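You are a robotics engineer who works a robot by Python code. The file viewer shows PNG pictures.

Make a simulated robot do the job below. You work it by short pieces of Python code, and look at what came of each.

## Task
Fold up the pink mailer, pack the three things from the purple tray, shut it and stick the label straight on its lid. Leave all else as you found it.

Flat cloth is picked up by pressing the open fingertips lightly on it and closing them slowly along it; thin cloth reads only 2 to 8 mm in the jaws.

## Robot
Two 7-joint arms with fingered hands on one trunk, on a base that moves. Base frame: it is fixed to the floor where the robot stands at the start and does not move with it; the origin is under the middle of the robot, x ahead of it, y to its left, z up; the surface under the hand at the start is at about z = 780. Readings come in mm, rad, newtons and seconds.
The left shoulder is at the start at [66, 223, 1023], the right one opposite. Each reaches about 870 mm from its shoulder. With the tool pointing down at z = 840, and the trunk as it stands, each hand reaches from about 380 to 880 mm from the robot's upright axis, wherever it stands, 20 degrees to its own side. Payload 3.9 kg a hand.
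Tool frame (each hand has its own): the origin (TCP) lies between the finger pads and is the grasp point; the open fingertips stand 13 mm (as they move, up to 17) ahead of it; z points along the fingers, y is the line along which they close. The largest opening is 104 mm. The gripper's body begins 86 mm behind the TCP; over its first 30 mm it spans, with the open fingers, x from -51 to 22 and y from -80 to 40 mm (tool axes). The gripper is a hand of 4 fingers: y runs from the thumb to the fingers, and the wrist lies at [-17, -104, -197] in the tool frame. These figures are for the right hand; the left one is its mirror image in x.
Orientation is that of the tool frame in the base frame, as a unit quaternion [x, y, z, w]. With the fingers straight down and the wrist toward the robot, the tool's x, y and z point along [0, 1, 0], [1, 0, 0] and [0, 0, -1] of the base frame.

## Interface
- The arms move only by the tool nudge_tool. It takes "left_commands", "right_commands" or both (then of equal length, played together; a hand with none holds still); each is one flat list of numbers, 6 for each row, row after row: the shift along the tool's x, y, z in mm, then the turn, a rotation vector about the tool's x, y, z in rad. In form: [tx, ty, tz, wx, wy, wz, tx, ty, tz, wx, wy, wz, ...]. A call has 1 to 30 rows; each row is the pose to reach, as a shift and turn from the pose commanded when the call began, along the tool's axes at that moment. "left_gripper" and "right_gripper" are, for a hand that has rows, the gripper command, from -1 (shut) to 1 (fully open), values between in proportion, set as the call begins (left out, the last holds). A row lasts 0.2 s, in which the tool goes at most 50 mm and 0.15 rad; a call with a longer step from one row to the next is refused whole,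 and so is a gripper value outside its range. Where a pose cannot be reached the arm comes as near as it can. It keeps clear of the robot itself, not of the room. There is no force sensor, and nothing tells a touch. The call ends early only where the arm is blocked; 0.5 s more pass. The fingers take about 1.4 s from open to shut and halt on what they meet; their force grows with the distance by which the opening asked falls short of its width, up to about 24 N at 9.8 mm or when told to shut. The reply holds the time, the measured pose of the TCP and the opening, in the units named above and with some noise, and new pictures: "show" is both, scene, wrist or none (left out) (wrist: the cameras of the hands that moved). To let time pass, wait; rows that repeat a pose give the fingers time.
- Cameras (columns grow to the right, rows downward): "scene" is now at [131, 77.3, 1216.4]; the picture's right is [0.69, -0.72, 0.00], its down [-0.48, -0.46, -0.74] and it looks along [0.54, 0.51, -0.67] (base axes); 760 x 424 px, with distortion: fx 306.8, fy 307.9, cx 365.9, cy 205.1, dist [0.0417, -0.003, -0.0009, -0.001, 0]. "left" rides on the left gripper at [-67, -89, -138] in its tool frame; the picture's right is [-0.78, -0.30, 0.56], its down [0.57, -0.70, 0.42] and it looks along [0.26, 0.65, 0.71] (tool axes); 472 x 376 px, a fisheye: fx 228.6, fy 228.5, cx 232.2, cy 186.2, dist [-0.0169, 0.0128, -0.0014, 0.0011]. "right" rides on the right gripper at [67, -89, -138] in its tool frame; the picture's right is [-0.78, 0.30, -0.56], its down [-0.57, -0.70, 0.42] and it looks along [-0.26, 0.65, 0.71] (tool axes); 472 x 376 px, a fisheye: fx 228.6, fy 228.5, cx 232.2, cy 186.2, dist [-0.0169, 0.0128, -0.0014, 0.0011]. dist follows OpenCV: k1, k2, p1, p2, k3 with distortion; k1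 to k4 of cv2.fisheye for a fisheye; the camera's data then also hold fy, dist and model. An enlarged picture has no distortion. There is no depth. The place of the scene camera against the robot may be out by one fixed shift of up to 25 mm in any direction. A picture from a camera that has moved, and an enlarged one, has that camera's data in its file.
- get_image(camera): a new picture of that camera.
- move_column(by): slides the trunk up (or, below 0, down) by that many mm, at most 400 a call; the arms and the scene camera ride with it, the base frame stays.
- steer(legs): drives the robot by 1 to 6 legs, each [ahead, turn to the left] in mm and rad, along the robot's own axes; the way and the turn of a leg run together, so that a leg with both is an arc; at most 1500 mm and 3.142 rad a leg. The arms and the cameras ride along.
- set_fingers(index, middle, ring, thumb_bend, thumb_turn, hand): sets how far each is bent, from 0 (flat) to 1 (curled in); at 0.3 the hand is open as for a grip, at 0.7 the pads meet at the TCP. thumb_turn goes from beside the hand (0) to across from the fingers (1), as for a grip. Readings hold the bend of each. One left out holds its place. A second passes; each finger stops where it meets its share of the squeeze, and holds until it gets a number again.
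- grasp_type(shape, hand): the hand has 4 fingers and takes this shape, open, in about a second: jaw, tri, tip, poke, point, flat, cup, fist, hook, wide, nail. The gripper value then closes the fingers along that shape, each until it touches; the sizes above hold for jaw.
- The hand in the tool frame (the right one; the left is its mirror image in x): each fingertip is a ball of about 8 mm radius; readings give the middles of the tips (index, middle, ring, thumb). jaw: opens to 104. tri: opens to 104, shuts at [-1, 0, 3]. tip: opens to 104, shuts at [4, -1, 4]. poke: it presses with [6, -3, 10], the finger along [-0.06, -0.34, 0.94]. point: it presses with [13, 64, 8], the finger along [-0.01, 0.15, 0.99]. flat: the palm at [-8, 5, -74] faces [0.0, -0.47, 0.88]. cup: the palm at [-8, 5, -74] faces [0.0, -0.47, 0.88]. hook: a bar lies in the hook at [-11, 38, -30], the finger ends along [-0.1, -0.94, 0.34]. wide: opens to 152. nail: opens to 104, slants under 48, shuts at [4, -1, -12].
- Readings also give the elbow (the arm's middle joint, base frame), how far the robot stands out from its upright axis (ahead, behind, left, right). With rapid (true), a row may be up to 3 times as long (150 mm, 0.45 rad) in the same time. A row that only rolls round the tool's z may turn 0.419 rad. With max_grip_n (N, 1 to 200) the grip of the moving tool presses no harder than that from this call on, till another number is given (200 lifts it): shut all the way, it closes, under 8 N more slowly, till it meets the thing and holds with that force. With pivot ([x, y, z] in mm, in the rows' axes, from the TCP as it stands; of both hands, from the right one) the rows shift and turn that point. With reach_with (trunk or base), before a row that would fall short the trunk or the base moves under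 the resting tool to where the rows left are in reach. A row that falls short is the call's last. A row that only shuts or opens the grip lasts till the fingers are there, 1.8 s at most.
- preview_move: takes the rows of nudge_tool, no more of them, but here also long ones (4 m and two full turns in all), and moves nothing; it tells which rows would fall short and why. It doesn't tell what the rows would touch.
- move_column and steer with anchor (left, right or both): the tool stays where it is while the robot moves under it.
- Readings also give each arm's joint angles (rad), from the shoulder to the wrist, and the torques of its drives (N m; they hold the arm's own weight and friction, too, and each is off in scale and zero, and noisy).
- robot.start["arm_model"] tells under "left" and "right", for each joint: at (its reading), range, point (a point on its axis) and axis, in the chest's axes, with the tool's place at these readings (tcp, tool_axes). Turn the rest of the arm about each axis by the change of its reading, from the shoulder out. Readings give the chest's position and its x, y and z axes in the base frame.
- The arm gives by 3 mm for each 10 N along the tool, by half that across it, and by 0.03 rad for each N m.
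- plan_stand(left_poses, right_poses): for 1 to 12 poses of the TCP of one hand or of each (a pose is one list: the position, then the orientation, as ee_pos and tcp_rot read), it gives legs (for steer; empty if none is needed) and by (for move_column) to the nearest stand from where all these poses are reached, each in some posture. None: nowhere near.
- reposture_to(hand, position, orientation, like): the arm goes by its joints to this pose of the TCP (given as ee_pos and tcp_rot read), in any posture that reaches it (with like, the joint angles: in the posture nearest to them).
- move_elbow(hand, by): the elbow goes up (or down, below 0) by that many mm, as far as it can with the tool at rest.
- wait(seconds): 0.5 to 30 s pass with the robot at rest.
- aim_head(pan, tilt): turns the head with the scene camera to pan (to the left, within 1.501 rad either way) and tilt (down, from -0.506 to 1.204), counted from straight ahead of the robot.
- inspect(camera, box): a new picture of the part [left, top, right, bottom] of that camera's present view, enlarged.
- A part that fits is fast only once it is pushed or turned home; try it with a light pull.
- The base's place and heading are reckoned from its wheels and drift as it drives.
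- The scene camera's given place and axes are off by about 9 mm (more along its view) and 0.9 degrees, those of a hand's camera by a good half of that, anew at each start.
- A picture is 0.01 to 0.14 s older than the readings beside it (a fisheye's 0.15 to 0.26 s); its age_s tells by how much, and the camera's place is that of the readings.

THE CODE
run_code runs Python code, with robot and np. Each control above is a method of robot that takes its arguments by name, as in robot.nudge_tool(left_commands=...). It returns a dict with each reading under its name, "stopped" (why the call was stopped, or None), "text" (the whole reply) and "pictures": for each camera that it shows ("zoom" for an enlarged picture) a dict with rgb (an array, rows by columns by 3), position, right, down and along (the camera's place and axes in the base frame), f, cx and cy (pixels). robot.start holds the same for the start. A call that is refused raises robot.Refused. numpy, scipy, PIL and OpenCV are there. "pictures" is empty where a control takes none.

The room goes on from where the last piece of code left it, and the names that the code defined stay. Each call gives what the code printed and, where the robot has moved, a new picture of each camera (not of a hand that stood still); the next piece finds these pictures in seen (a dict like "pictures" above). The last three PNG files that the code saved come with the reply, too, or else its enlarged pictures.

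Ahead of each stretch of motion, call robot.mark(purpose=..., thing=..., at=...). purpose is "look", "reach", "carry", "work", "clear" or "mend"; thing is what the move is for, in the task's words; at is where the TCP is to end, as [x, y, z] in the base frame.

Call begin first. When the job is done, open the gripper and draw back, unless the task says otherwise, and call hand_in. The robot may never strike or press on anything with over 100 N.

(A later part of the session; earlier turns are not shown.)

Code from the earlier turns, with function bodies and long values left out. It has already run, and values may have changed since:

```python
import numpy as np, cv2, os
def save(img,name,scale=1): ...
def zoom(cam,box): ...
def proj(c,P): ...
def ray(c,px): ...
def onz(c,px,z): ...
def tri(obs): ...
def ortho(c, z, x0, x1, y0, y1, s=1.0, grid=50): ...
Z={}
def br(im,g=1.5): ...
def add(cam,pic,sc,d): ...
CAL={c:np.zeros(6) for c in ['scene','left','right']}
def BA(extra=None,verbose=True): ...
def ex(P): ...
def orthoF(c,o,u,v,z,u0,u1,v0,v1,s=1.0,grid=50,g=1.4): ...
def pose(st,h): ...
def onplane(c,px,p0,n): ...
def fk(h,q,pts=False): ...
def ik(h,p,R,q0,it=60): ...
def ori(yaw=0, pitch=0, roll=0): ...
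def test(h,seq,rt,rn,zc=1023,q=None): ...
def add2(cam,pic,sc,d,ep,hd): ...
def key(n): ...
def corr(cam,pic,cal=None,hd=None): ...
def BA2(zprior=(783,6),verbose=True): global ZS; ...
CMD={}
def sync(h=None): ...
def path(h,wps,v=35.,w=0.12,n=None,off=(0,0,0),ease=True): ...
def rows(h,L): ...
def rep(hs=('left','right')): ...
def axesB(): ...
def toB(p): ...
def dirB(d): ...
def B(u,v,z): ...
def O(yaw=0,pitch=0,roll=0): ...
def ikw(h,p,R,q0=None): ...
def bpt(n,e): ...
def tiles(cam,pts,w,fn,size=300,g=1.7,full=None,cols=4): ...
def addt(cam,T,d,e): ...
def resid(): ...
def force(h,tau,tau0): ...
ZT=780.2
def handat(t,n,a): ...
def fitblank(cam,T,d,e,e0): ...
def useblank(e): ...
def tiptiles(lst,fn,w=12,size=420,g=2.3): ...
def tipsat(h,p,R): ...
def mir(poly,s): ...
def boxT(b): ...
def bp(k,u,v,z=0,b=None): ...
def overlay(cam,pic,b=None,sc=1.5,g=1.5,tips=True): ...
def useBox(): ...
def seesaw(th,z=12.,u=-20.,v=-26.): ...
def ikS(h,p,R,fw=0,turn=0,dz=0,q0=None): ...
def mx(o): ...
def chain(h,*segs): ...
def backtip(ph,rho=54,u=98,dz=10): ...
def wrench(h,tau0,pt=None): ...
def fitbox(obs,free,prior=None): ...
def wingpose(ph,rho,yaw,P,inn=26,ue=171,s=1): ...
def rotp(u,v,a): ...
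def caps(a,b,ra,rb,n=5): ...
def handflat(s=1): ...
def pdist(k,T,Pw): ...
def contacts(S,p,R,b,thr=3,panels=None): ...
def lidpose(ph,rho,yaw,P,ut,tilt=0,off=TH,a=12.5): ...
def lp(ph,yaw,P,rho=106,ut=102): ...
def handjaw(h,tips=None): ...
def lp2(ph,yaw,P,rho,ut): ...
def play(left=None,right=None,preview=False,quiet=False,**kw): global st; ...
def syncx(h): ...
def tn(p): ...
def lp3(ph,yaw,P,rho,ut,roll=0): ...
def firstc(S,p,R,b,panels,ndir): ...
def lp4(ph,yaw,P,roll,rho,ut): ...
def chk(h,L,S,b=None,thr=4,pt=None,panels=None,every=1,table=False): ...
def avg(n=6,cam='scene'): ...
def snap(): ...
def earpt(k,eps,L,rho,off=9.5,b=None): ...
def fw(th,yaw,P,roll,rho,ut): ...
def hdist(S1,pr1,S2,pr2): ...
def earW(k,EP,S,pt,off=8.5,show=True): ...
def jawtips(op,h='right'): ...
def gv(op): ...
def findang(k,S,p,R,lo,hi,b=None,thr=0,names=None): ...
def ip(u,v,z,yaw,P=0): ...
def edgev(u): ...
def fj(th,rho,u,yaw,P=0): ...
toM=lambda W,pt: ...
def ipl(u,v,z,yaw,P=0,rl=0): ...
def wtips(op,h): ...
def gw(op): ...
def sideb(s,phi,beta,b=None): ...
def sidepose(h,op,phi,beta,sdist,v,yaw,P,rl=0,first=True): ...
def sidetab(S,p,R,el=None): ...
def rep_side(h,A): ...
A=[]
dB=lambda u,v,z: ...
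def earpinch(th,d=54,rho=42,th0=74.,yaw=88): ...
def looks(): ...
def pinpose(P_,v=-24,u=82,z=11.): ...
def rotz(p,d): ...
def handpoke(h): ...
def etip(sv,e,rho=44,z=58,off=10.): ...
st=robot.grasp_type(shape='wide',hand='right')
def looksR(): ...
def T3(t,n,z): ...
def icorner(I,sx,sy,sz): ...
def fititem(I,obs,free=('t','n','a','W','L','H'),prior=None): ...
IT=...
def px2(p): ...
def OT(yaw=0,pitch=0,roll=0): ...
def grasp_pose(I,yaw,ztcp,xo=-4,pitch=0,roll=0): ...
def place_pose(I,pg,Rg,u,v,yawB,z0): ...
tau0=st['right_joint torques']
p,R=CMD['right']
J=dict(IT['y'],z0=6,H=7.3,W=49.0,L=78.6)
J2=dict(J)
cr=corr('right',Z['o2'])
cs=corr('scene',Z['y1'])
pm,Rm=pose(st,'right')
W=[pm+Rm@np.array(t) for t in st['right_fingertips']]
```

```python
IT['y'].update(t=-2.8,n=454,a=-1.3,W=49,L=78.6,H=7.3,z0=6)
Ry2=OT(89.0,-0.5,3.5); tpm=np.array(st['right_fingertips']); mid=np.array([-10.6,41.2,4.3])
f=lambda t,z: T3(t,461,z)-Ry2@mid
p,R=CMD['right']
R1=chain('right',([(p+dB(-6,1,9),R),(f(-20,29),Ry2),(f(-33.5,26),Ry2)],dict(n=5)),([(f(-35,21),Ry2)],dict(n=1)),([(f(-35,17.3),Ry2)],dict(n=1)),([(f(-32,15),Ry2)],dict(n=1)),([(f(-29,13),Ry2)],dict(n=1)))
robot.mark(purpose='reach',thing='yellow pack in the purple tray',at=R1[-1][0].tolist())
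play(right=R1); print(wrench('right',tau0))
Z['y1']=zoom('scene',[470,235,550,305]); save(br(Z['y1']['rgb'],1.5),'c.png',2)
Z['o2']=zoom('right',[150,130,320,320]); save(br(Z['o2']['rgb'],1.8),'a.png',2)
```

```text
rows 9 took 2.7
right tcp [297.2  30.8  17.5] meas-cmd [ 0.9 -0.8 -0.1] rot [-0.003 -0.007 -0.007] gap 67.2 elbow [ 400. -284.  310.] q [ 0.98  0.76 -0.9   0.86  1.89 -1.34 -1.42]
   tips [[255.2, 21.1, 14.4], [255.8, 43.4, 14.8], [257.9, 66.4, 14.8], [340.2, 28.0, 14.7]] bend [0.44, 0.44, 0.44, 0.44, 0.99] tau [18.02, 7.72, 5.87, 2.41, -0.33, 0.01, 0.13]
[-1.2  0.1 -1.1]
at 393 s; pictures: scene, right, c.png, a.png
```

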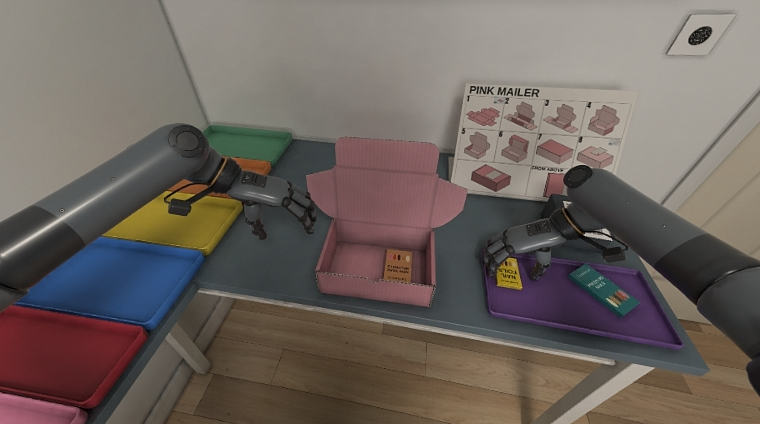

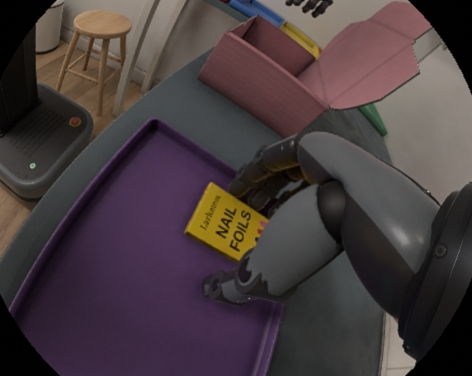

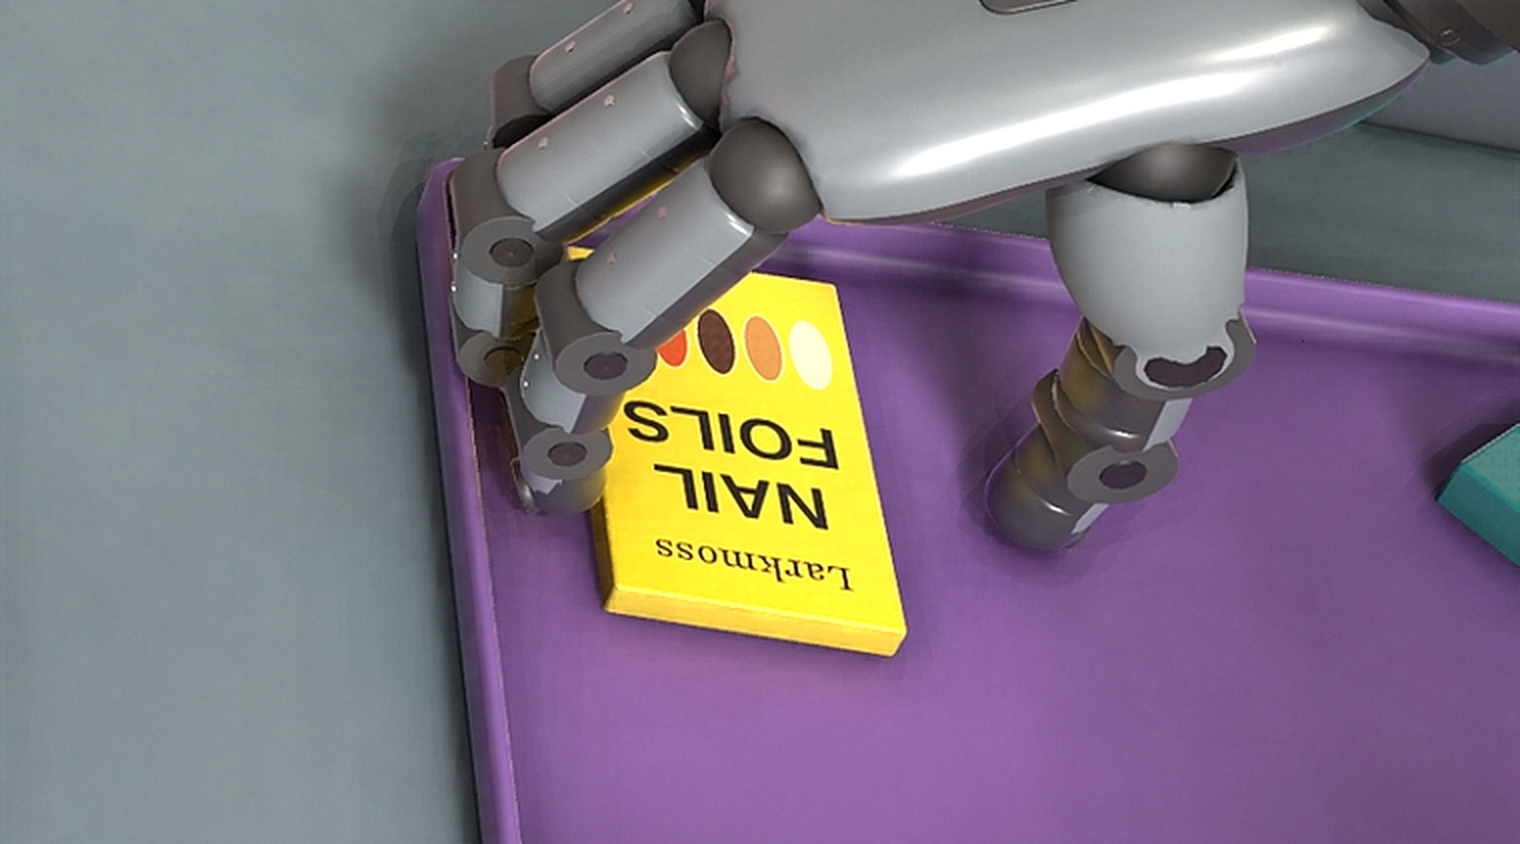

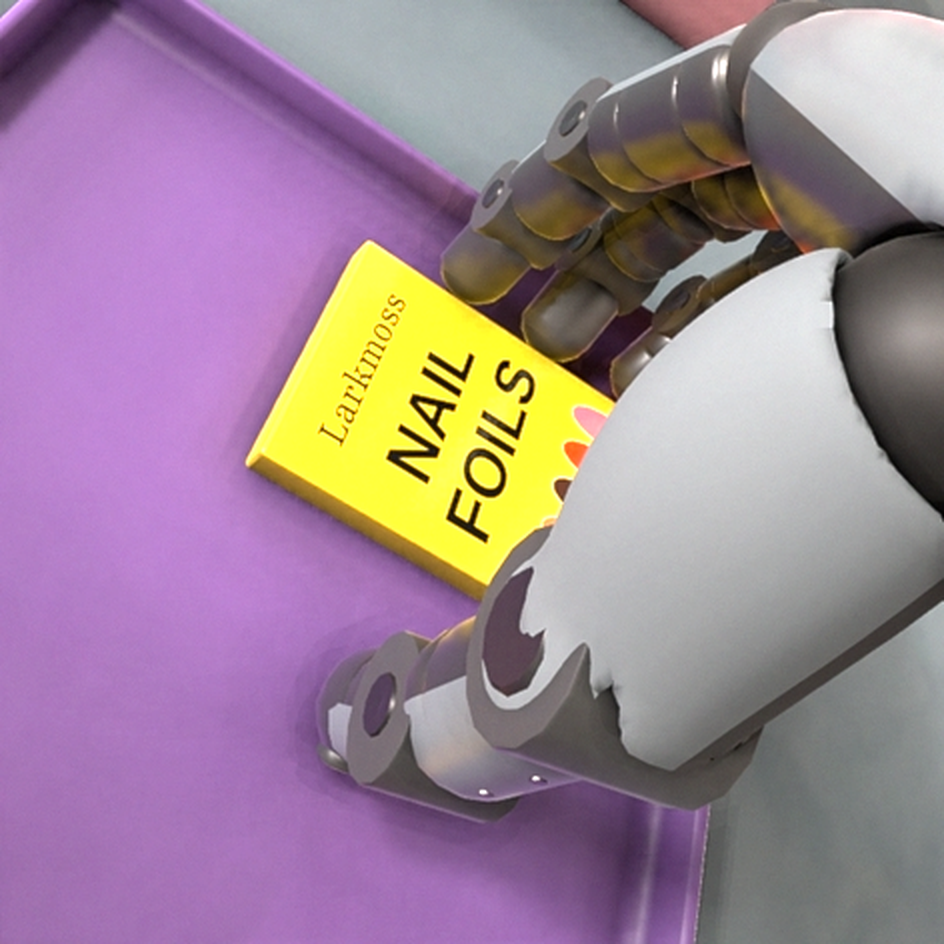

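```python
p,R=CMD['right']; pg=p+dB(0,0,-2); Rg=R
play(right=[(pg,R)],quiet=True); print(wrench('right',tau0))
play(right=[(pg,R)],right_gripper=-1,max_grip_n=9); print(wrench('right',tau0))
pgm,Rgm=pose(st,'right')
robot.mark(purpose='carry',thing='yellow pack into the mailer',at=B(47,0,42).tolist())
play(right=[(pg+[0,0,6],R),(pg+[0,0,14],R),(pg+[0,0,24],R)])
Z['y1']=zoom('scene',[470,225,550,295]); save(br(Z['y1']['rgb'],1.5),'c.png',2)
Z['o2']=zoom('right',[150,130,320,320]); save(br(Z['o2']['rgb'],1.8),'a.png',2)
```

```text
[-2.2  0.1 -5.4]
rows 1 took 1.5
right tcp [296.9  31.9  17.5] meas-cmd [0.6 0.3 1.9] rot [ 0.001 -0.004 -0.003] gap 48.0 elbow [ 400. -282.  310.] q [ 0.98  0.76 -0.9   0.85  1.89 -1.34 -1.42]
   tips [[266.1, 22.4, 13.9], [268.3, 44.0, 13.5], [267.3, 64.2, 16.2], [332.3, 29.9, 14.6]] bend [0.53, 0.54, 0.52, 0.51, 1.0] tau [15.27, 7.7, 3.49, 1.18, -0.68, 0.0, 0.22]
[ 0.1 -0.2 -6.2]
rows 3 took 1.2
right tcp [296.7  30.2  39.6] meas-cmd [ 0.5 -1.4  0. ] rot [-0.002 -0.009 -0.005] gap 26.1 elbow [ 413. -288.  318.] q [ 0.98  0.81 -0.89  0.94  1.89 -1.35 -1.36]
   tips [[276.8, 21.5, 36.1], [275.5, 41.7, 35.2], [274.1, 63.2, 38.1], [318.3, 29.0, 36.8]] bend [0.61, 0.59, 0.58, 0.6, 1.0] tau [17.62, 7.28, 5.89, 2.22, -0.05, 0.13, 0.18]
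at 397 s; pictures: scene, right, c.png, a.png
```

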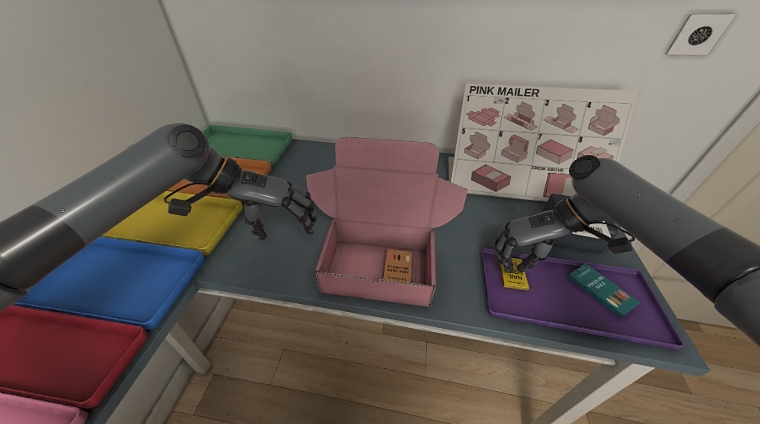

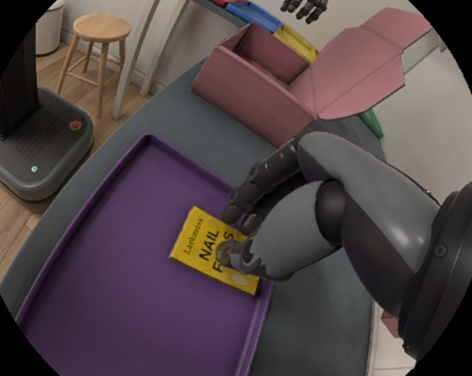

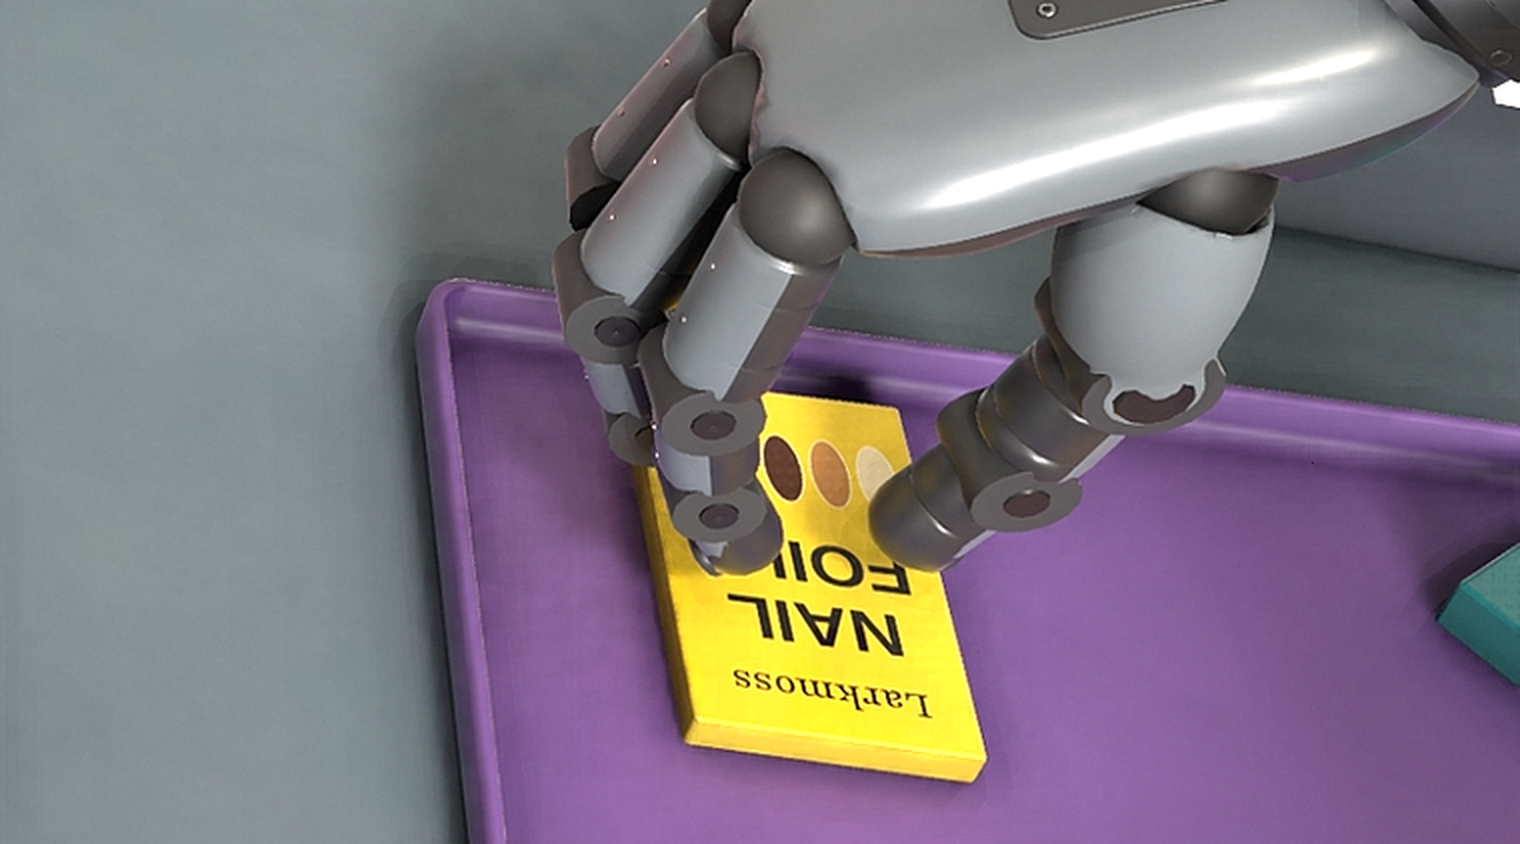

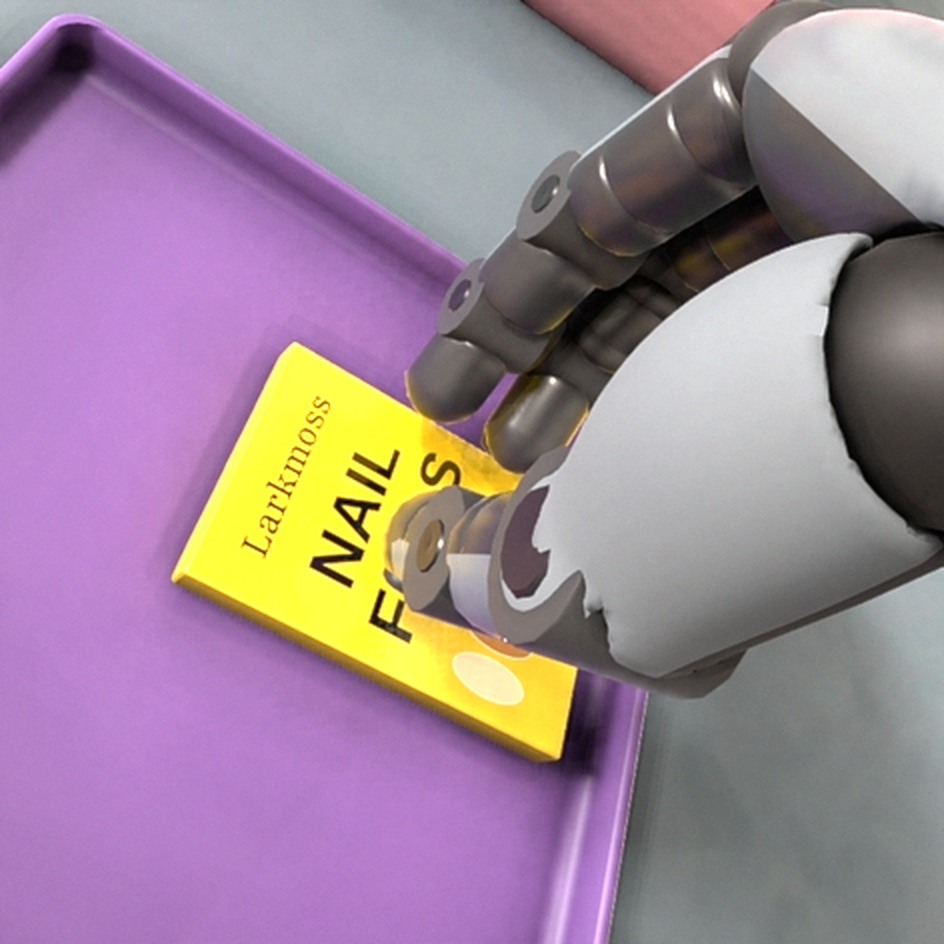

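```python
robot.mark(purpose='mend',thing='yellow pack in the purple tray',at=pg.tolist())
st=robot.grasp_type(shape='nail',hand='right'); rep(['right']); print(st['right_fingertips'])
p,R=CMD['right']
Rn=OT(91,0,0)
play(right=[(p+dB(0,2,-2),Rn)],right_gripper=gv(57)); print(st['right_fingertips'])
Z['y1']=zoom('scene',[480,230,550,295]); save(br(Z['y1']['rgb'],1.7),'c.png',2)
Z['o2']=zoom('right',[150,150,300,310]); save(br(Z['o2']['rgb'],2.0),'a.png',2)
```

```text
right tcp [296.6  30.1  39.5] meas-cmd [ 0.3 -1.4 -0.1] rot [-0.002 -0.009 -0.005] gap 97.8 elbow [ 413. -288.  318.] q [ 0.98  0.81 -0.89  0.94  1.89 -1.35 -1.36]
   tips [[241.6, 19.9, 35.9], [302.1, 43.7, 80.9], [305.8, 63.4, 88.3], [352.9, 27.9, 37.4]] bend [0.33, 0.91, 0.93, 0.32, 0.98] tau [17.67, 8.0, 6.54, 2.22, -0.03, 0.05, 0.22]
[[12.3, 54.5, 4.3], [-11.2, -4.9, -42.2], [-30.6, -7.8, -50.8], [-0.4, -56.4, 2.1]]
rows 1 took 1.4
right tcp [297.7  35.3  37.1] meas-cmd [ 1.4  1.8 -0.5] rot [-0.007 -0.007 -0.003] gap 58.4 elbow [ 420. -291.  322.] q [ 0.97  0.84 -0.92  1.    1.91 -1.31 -1.4 ]
   tips [[267.8, 25.5, 41.4], [300.3, 46.8, 86.1], [303.9, 65.0, 93.7], [329.4, 34.0, 43.1]] bend [0.58, 0.95, 0.97, 0.39, 1.0] tau [17.45, 7.18, 6.12, 1.67, -0.14, 0.09, 0.19]
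[[10.1, 29.8, -4.4], [-11.2, -2.9, -49.1], [-29.3, -6.4, -56.8], [1.1, -31.8, -5.8]]
at 399 s; pictures: scene, right, c.png, a.png
```

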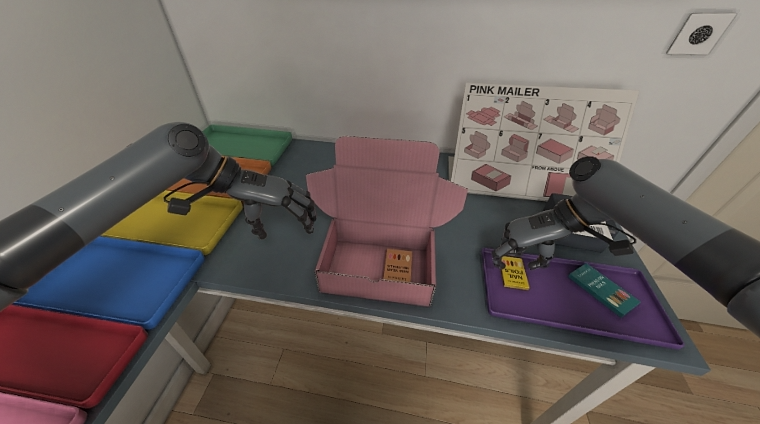

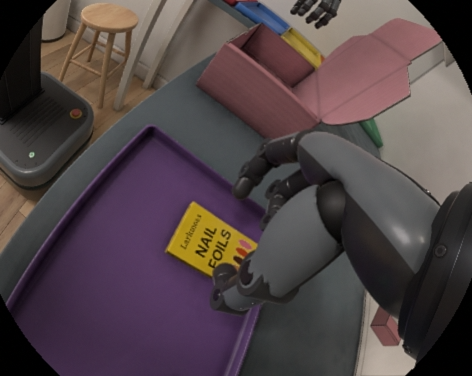

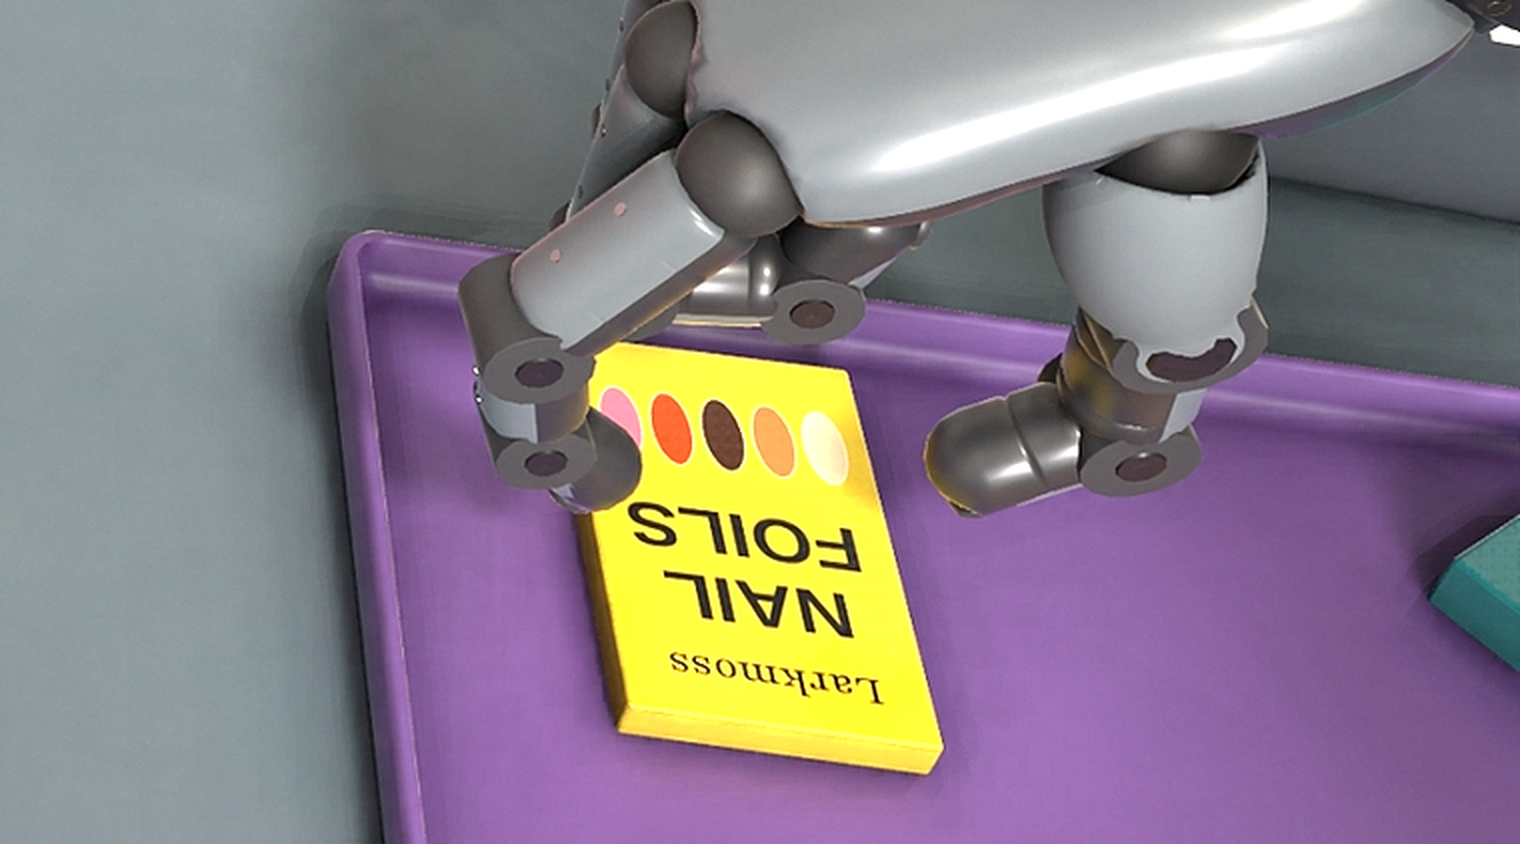

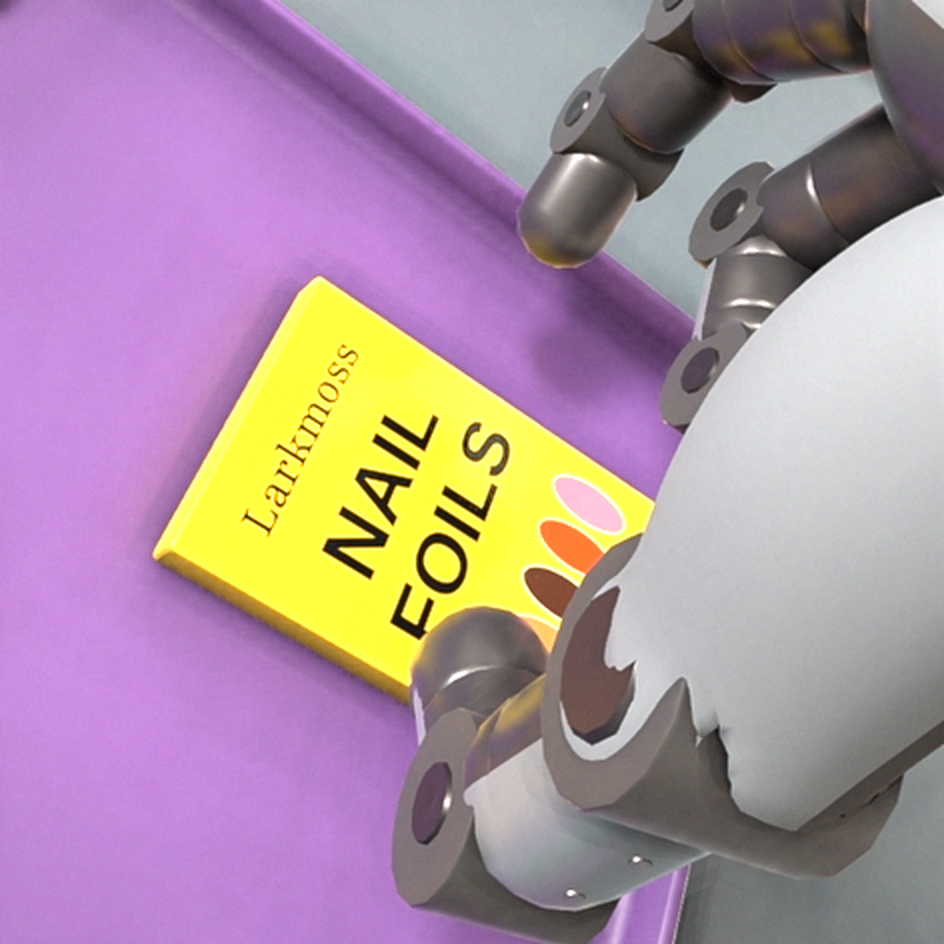

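```python
fititem(IT['y'],[('scene',Z['y1'],2,{(1,1,1):(847,369),(-1,-1,1):(630,707),(1,-1,1):(944,748),(1,-1,0):(929,775),(-1,-1,0):(617,731)})],free=('t','n','a'))
st=robot.grasp_type(shape='tri',hand='right'); print(st['right_fingertips'])
I=IT['y']; Rt=OT(90+I['a'],0,0); pt=T3(I['t']+0.5,I['n'],26)
play(right=path('right',[(pt+[0,0,2],Rt),(pt,Rt)],n=3),right_gripper=gv(60),max_grip_n=200); 
A=np.mean([robot.get_image(camera='right')['right_fingertips'] for i in range(6)],0); print(A)
Z['y1']=zoom('scene',[480,230,550,295]); save(br(Z['y1']['rgb'],1.7),'c.png',2)
```

```text
{'t': 16.5, 'n': 454.1, 'a': 0.4, 'W': 49, 'L': 78.6, 'H': 7.3, 'z0': 6} rms 0.31
[[12.5, 59.1, 2.9], [-10.7, 52.0, 4.1], [-29.7, -6.6, -53.8], [0.0, -59.1, 2.7]]
rows 3 took 1.5
right tcp [300.5  35.2  26.1] meas-cmd [-0.7 -0.4  0.1] rot [ 0.003 -0.009 -0.003] gap 62.2 elbow [ 416. -291.  315.] q [ 0.96  0.82 -0.91  0.96  1.9  -1.3  -1.43]
   tips [[261.5, 26.6, 21.5], [261.5, 46.8, 21.7], [307.2, 64.6, 80.0], [338.5, 34.9, 23.2]] bend [0.46, 0.45, 0.95, 0.46, 1.0] tau [17.87, 7.76, 5.95, 2.24, -0.18, 0.1, 0.18]
Traceback (most recent call last):
  File "code253", line 5, in <module>
    A=np.mean([robot.get_image(camera='right')['right_fingertips'] for i in range(6)],0); print(A)
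               ~~~~~~~~~~~~~~~~~~~~~~~~~~~~~~~^^^^^^^^^^^^^^^^^^^^
KeyError: 'right_fingertips'
at 401 s; pictures: scene, right
```

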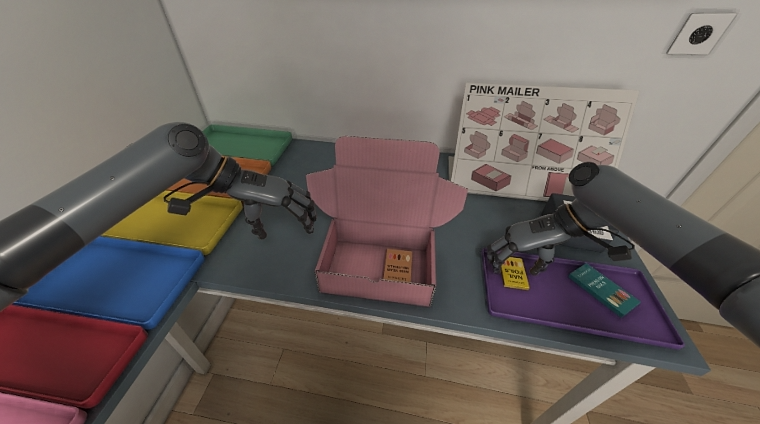

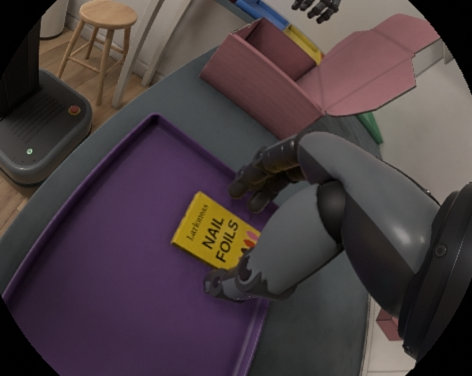

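```python
tau0=st['right_joint torques']
Rt=OT(90+I['a'],-0.8,0); pt=T3(I['t']+0.8,I['n'],16.0)
play(right=[(pt+[0,0,4],Rt),(pt,Rt)]); print(wrench('right',tau0))
play(right=[(pt,Rt)],right_gripper=-1,max_grip_n=5); print(wrench('right',tau0))
Z['y1']=zoom('scene',[490,245,540,295]); save(br(Z['y1']['rgb'],1.7),'c.png',2)
Z['o2']=zoom('right',[165,175,285,295]); save(br(Z['o2']['rgb'],1.7),'a.png',2)
```

```text
rows 2 took 0.7
right tcp [302.   34.9  16.7] meas-cmd [ 0.5 -0.7  0.7] rot [-0.001 -0.004 -0.001] gap 60.3 elbow [ 413. -288.  313.] q [ 0.96  0.8  -0.91  0.91  1.91 -1.3  -1.46]
   tips [[264.4, 24.6, 13.5], [264.3, 46.4, 13.7], [309.6, 64.5, 70.4], [341.2, 33.8, 13.7]] bend [0.47, 0.47, 0.95, 0.47, 1.0] tau [17.68, 7.11, 6.45, 2.92, -0.36, 0.12, 0.24]
[-1.  -0.1 -0.1]
rows 1 took 1.5
right tcp [302.1  34.9  16.8] meas-cmd [ 0.6 -0.7  0.8] rot [-0.001 -0.006 -0.001] gap 44.4 elbow [ 413. -288.  313.] q [ 0.96  0.8  -0.91  0.92  1.91 -1.3  -1.46]
   tips [[272.3, 26.5, 14.1], [273.3, 45.9, 12.9], [310.0, 65.1, 75.7], [334.4, 34.0, 13.7]] bend [0.54, 0.54, 0.98, 0.53, 1.0] tau [17.15, 7.44, 5.8, 2.07, -0.09, -0.1, 0.18]
[-0.2 -0.7 -0.8]
at 404 s; pictures: scene, right, c.png, a.png
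```

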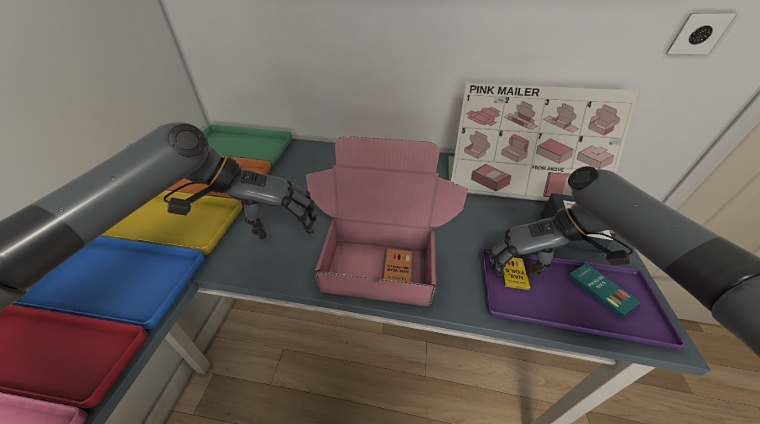

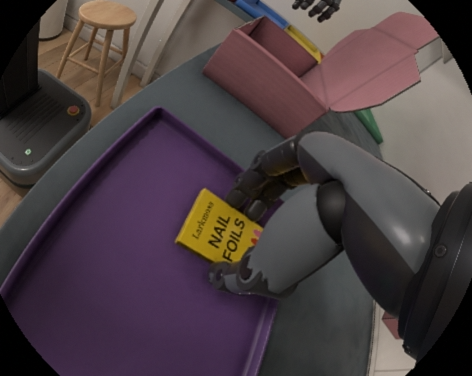

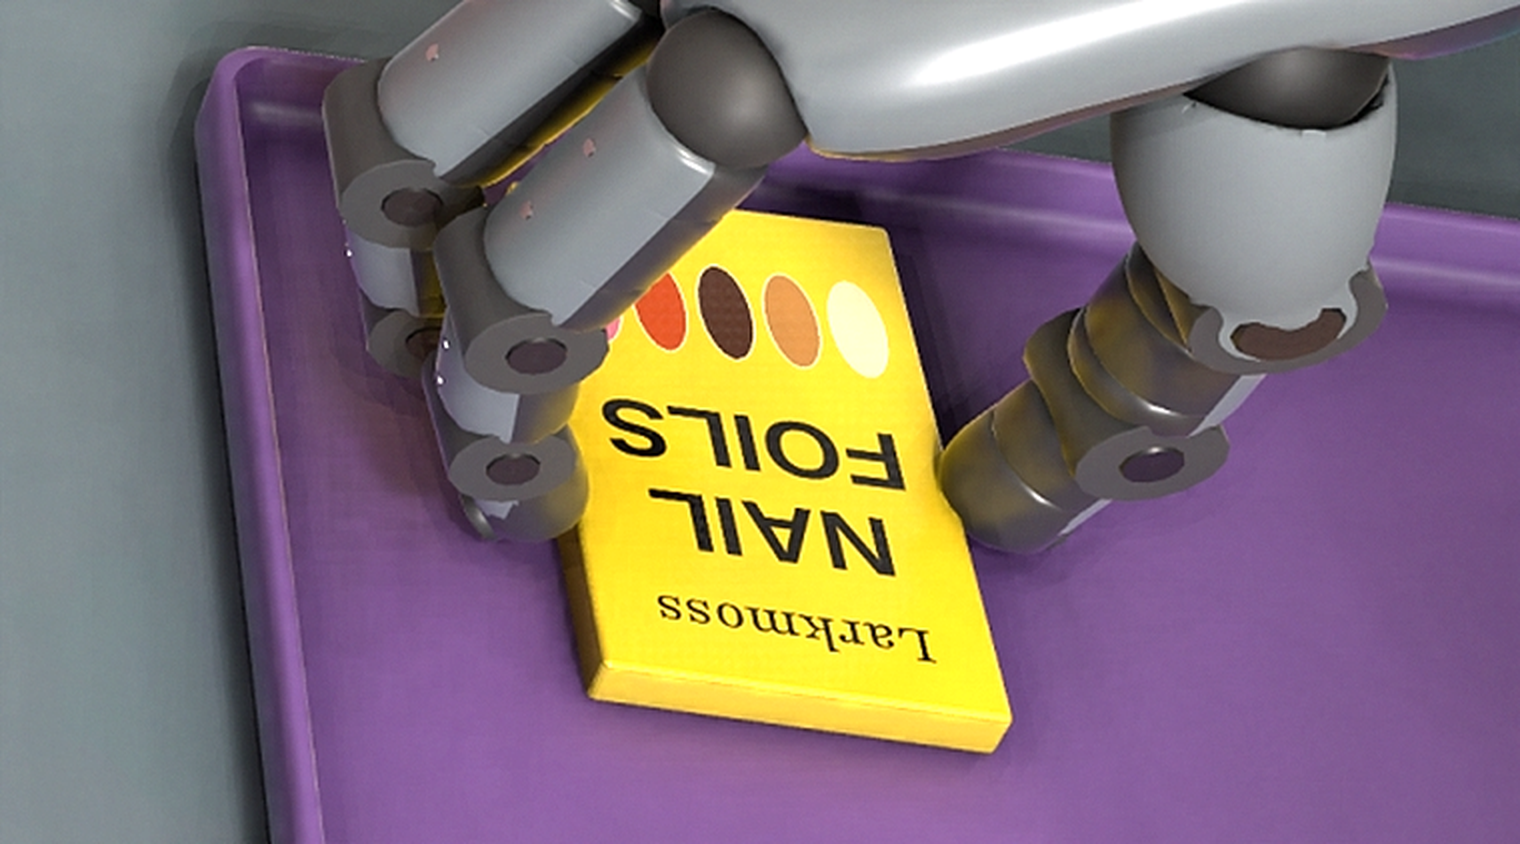

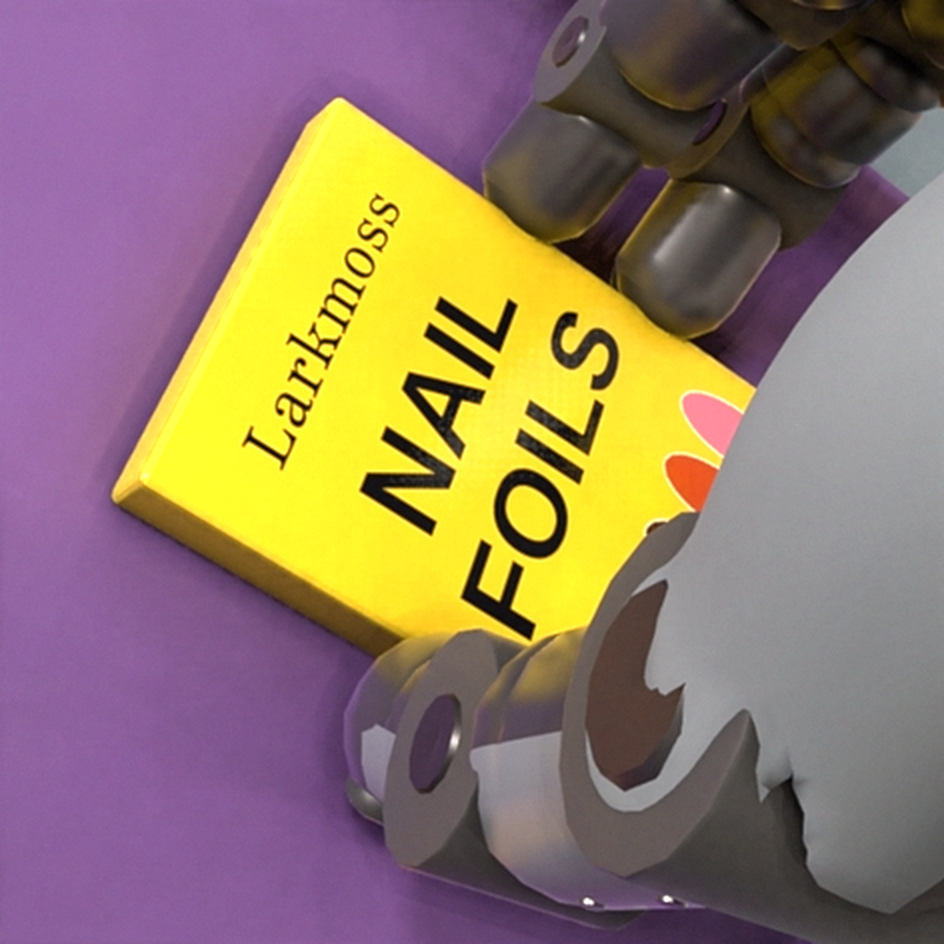

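```python
pt=pt+[0,0,-4.5]
play(right=[(pt+[0,0,2],Rt),(pt,Rt)]); print(wrench('right',tau0))
Z['o2']=zoom('right',[165,175,285,295]); save(br(Z['o2']['rgb'],1.7),'a.png',2)
```

```text
rows 2 took 0.6
right tcp [301.6  35.   16.3] meas-cmd [ 0.1 -0.6  4.8] rot [ 0.001 -0.008 -0.005] gap 44.4 elbow [ 410. -289.  311.] q [ 0.96  0.79 -0.9   0.9   1.9  -1.3  -1.47]
   tips [[271.7, 26.8, 13.5], [272.9, 46.2, 12.4], [308.3, 65.5, 77.9], [335.8, 34.1, 13.6]] bend [0.54, 0.54, 1.0, 0.52, 1.0] tau [14.79, 5.63, 3.65, 1.46, -0.28, 0.34, 0.11]
[-1.3  1.5 -7.8]
at 404 s; pictures: scene, a.png
```

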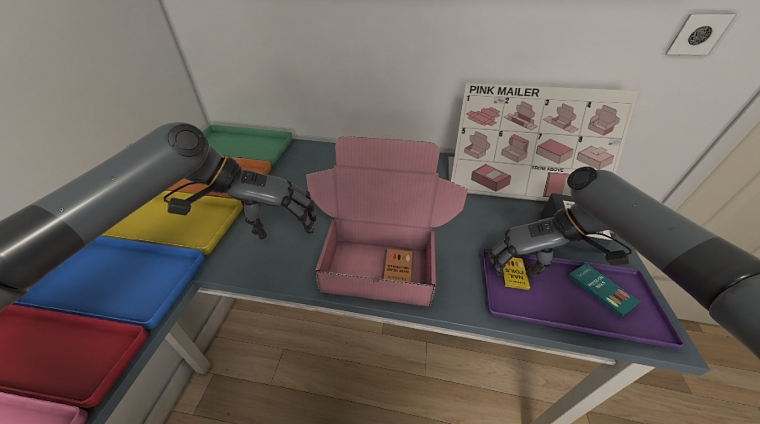

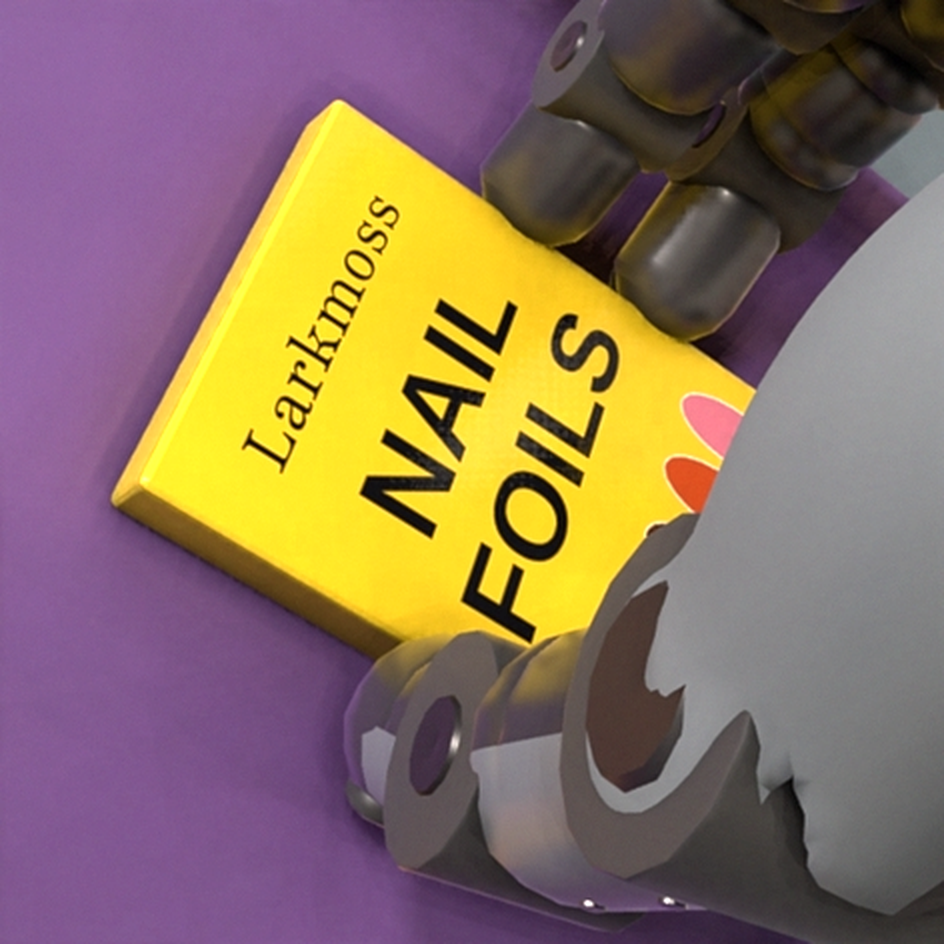

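```python
pg=pt+[0,0,4.8]; Rg=Rt
robot.mark(purpose='carry',thing='yellow pack into the mailer',at=B(47,0,40).tolist())
play(right=[(pg+[0,0,0],Rt),(pg+[0,0,5],Rt),(pg+[0,0,13],Rt)])
Z['o3']=zoom('right',[165,175,285,295]); save(br(Z['o3']['rgb'],1.7),'a.png',2)
```

```text
rows 3 took 1.0
right tcp [301.8  35.2  30.4] meas-cmd [ 0.2 -0.4  1.1] rot [ 0.001 -0.006 -0.005] gap 44.4 elbow [ 416. -289.  316.] q [ 0.96  0.82 -0.9   0.95  1.91 -1.31 -1.44]
   tips [[273.2, 26.3, 26.0], [273.1, 46.3, 26.5], [308.4, 63.9, 93.1], [335.9, 34.3, 27.6]] bend [0.54, 0.54, 1.0, 0.53, 1.0] tau [17.03, 7.52, 5.71, 1.49, 0.02, 0.03, 0.13]
at 405 s; pictures: scene, right, a.png
```

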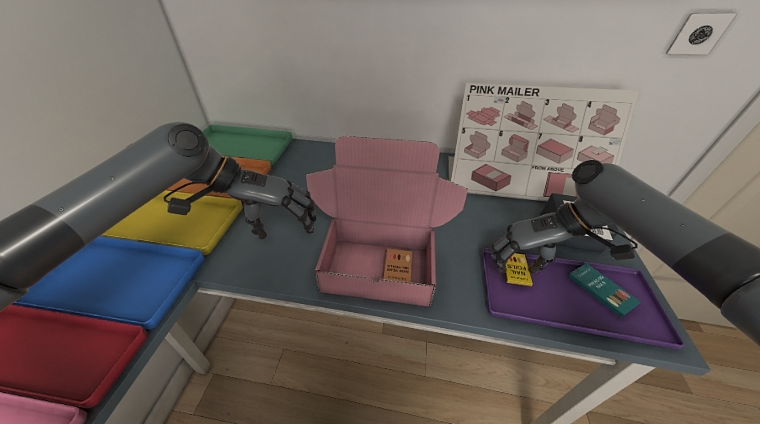

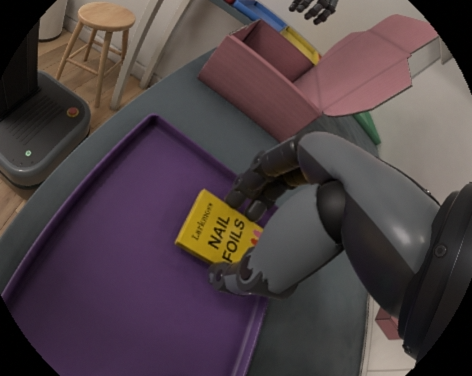

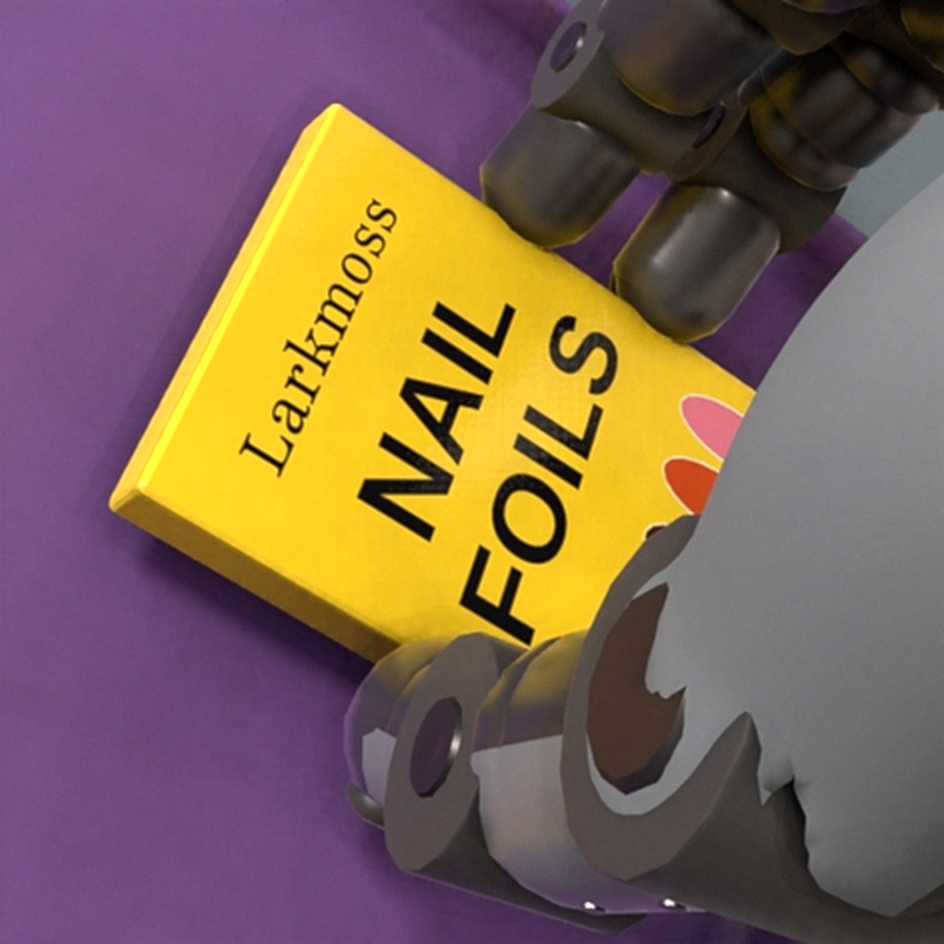

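```python
I=dict(IT['y'],t=IT['y']['t']+1.5,a=-0.5,z0=6.5)
pp,Rp=place_pose(I,pg,Rg,46,0,0,27.7); print(toB(pp))
p,R=CMD['right']
R1=chain('right',([(p+dB(-8,-1,32),R),(p+dB(-60,-10,68),R),(pp+dB(115,14,74),Rp),(pp+dB(45,4,71),Rp),(pp+dB(6,0,58),Rp),(pp+dB(0,0,32),Rp),(pp+dB(0,0,9),Rp)],dict(n=17)),([(pp+dB(0,0,2.5),Rp)],dict(n=1)),([(pp,Rp)],dict(n=1)))
for p_,R_ in R1[5:15]:
    C=np.array([toB(p_+R_@Rg.T@(icorner(I,sx,sy,0)-pg)) for sx in(-1,1) for sy in (-1,1)]); print(np.round([C[:,0].min(),C[:,0].max(),C[:,1].min(),C[:,1].max(),C[:,2].min()]))
SR=handjaw('right',jawtips(48)); chk('right',R1,SR,thr=10,every=2)
robot.mark(purpose='carry',thing='yellow pack into the mailer',at=pp.tolist())
play(right=R1)
Z['z2']=zoom('scene',[310,200,470,320]); save(br(Z['z2']['rgb'],1.6),'c.png',2)
Z['lc']=zoom('left',[210,80,320,190]); save(br(Z['lc']['rgb'],2.2),'a.png',2)
```

```text
[45.3   -0.006 37.5  ]
[202. 253. -17.  63.  92.]
[180. 230. -20.  60.  97.]
[157. 207. -23.  56. 101.]
[134. 183. -26.  53. 102.]
[111. 160. -29.  49. 101.]
[ 88. 137. -32.  46. 100.]
[ 66. 115. -35.  43.  99.]
[ 43.  92. -38.  41.  94.]
[ 28.  77. -39.  39.  86.]
[ 22.  71. -39.  39.  69.]
0 [299  35  45] e0 q4 1.01 el [ 416 -297  298] {}
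2 [284  33  73] e0 q4 1.12 el [ 425 -301  305] {}
4 [247  26  95] e0 q4 1.26 el [ 430 -302  310] {}
6 [205  20 107] e0 q4 1.35 el [ 424 -297  311] {}
8 [158  14 111] e0 q4 1.40 el [ 411 -289  310] {}
10 [112   7 110] e0 q4 1.43 el [ 395 -280  306] {}
12 [ 67   1 104] e0 q4 1.43 el [ 373 -272  300] {}
14 [46  0 79] e0 q4 1.38 el [ 355 -270  288] {}
16 [45  0 46] e0 q4 1.32 el [ 346 -275  273] {}
18 [45  0 38] e0 q4 1.30 el [ 343 -276  268] {'thumb-iR': 9.2}
rows 19 took 4.0
right tcp [43.7 -0.6 42.3] meas-cmd [-1.6 -0.6  4.8] rot [ 0.     0.002 -0.005] gap 44.9 elbow [ 354. -264.  302.] q [ 1.03  0.59 -1.06  1.3   1.68 -1.03 -0.88]
   tips [[15.3, -10.3, 38.2], [14.9, 9.4, 39.7], [49.4, 29.8, 105.1], [77.8, -0.4, 39.2]] bend [0.54, 0.55, 1.0, 0.52, 1.0] tau [12.21, 3.86, 4.42, 0.97, -0.63, 0.07, 0.03]
at 409 s; pictures: scene, right, c.png, a.png
```

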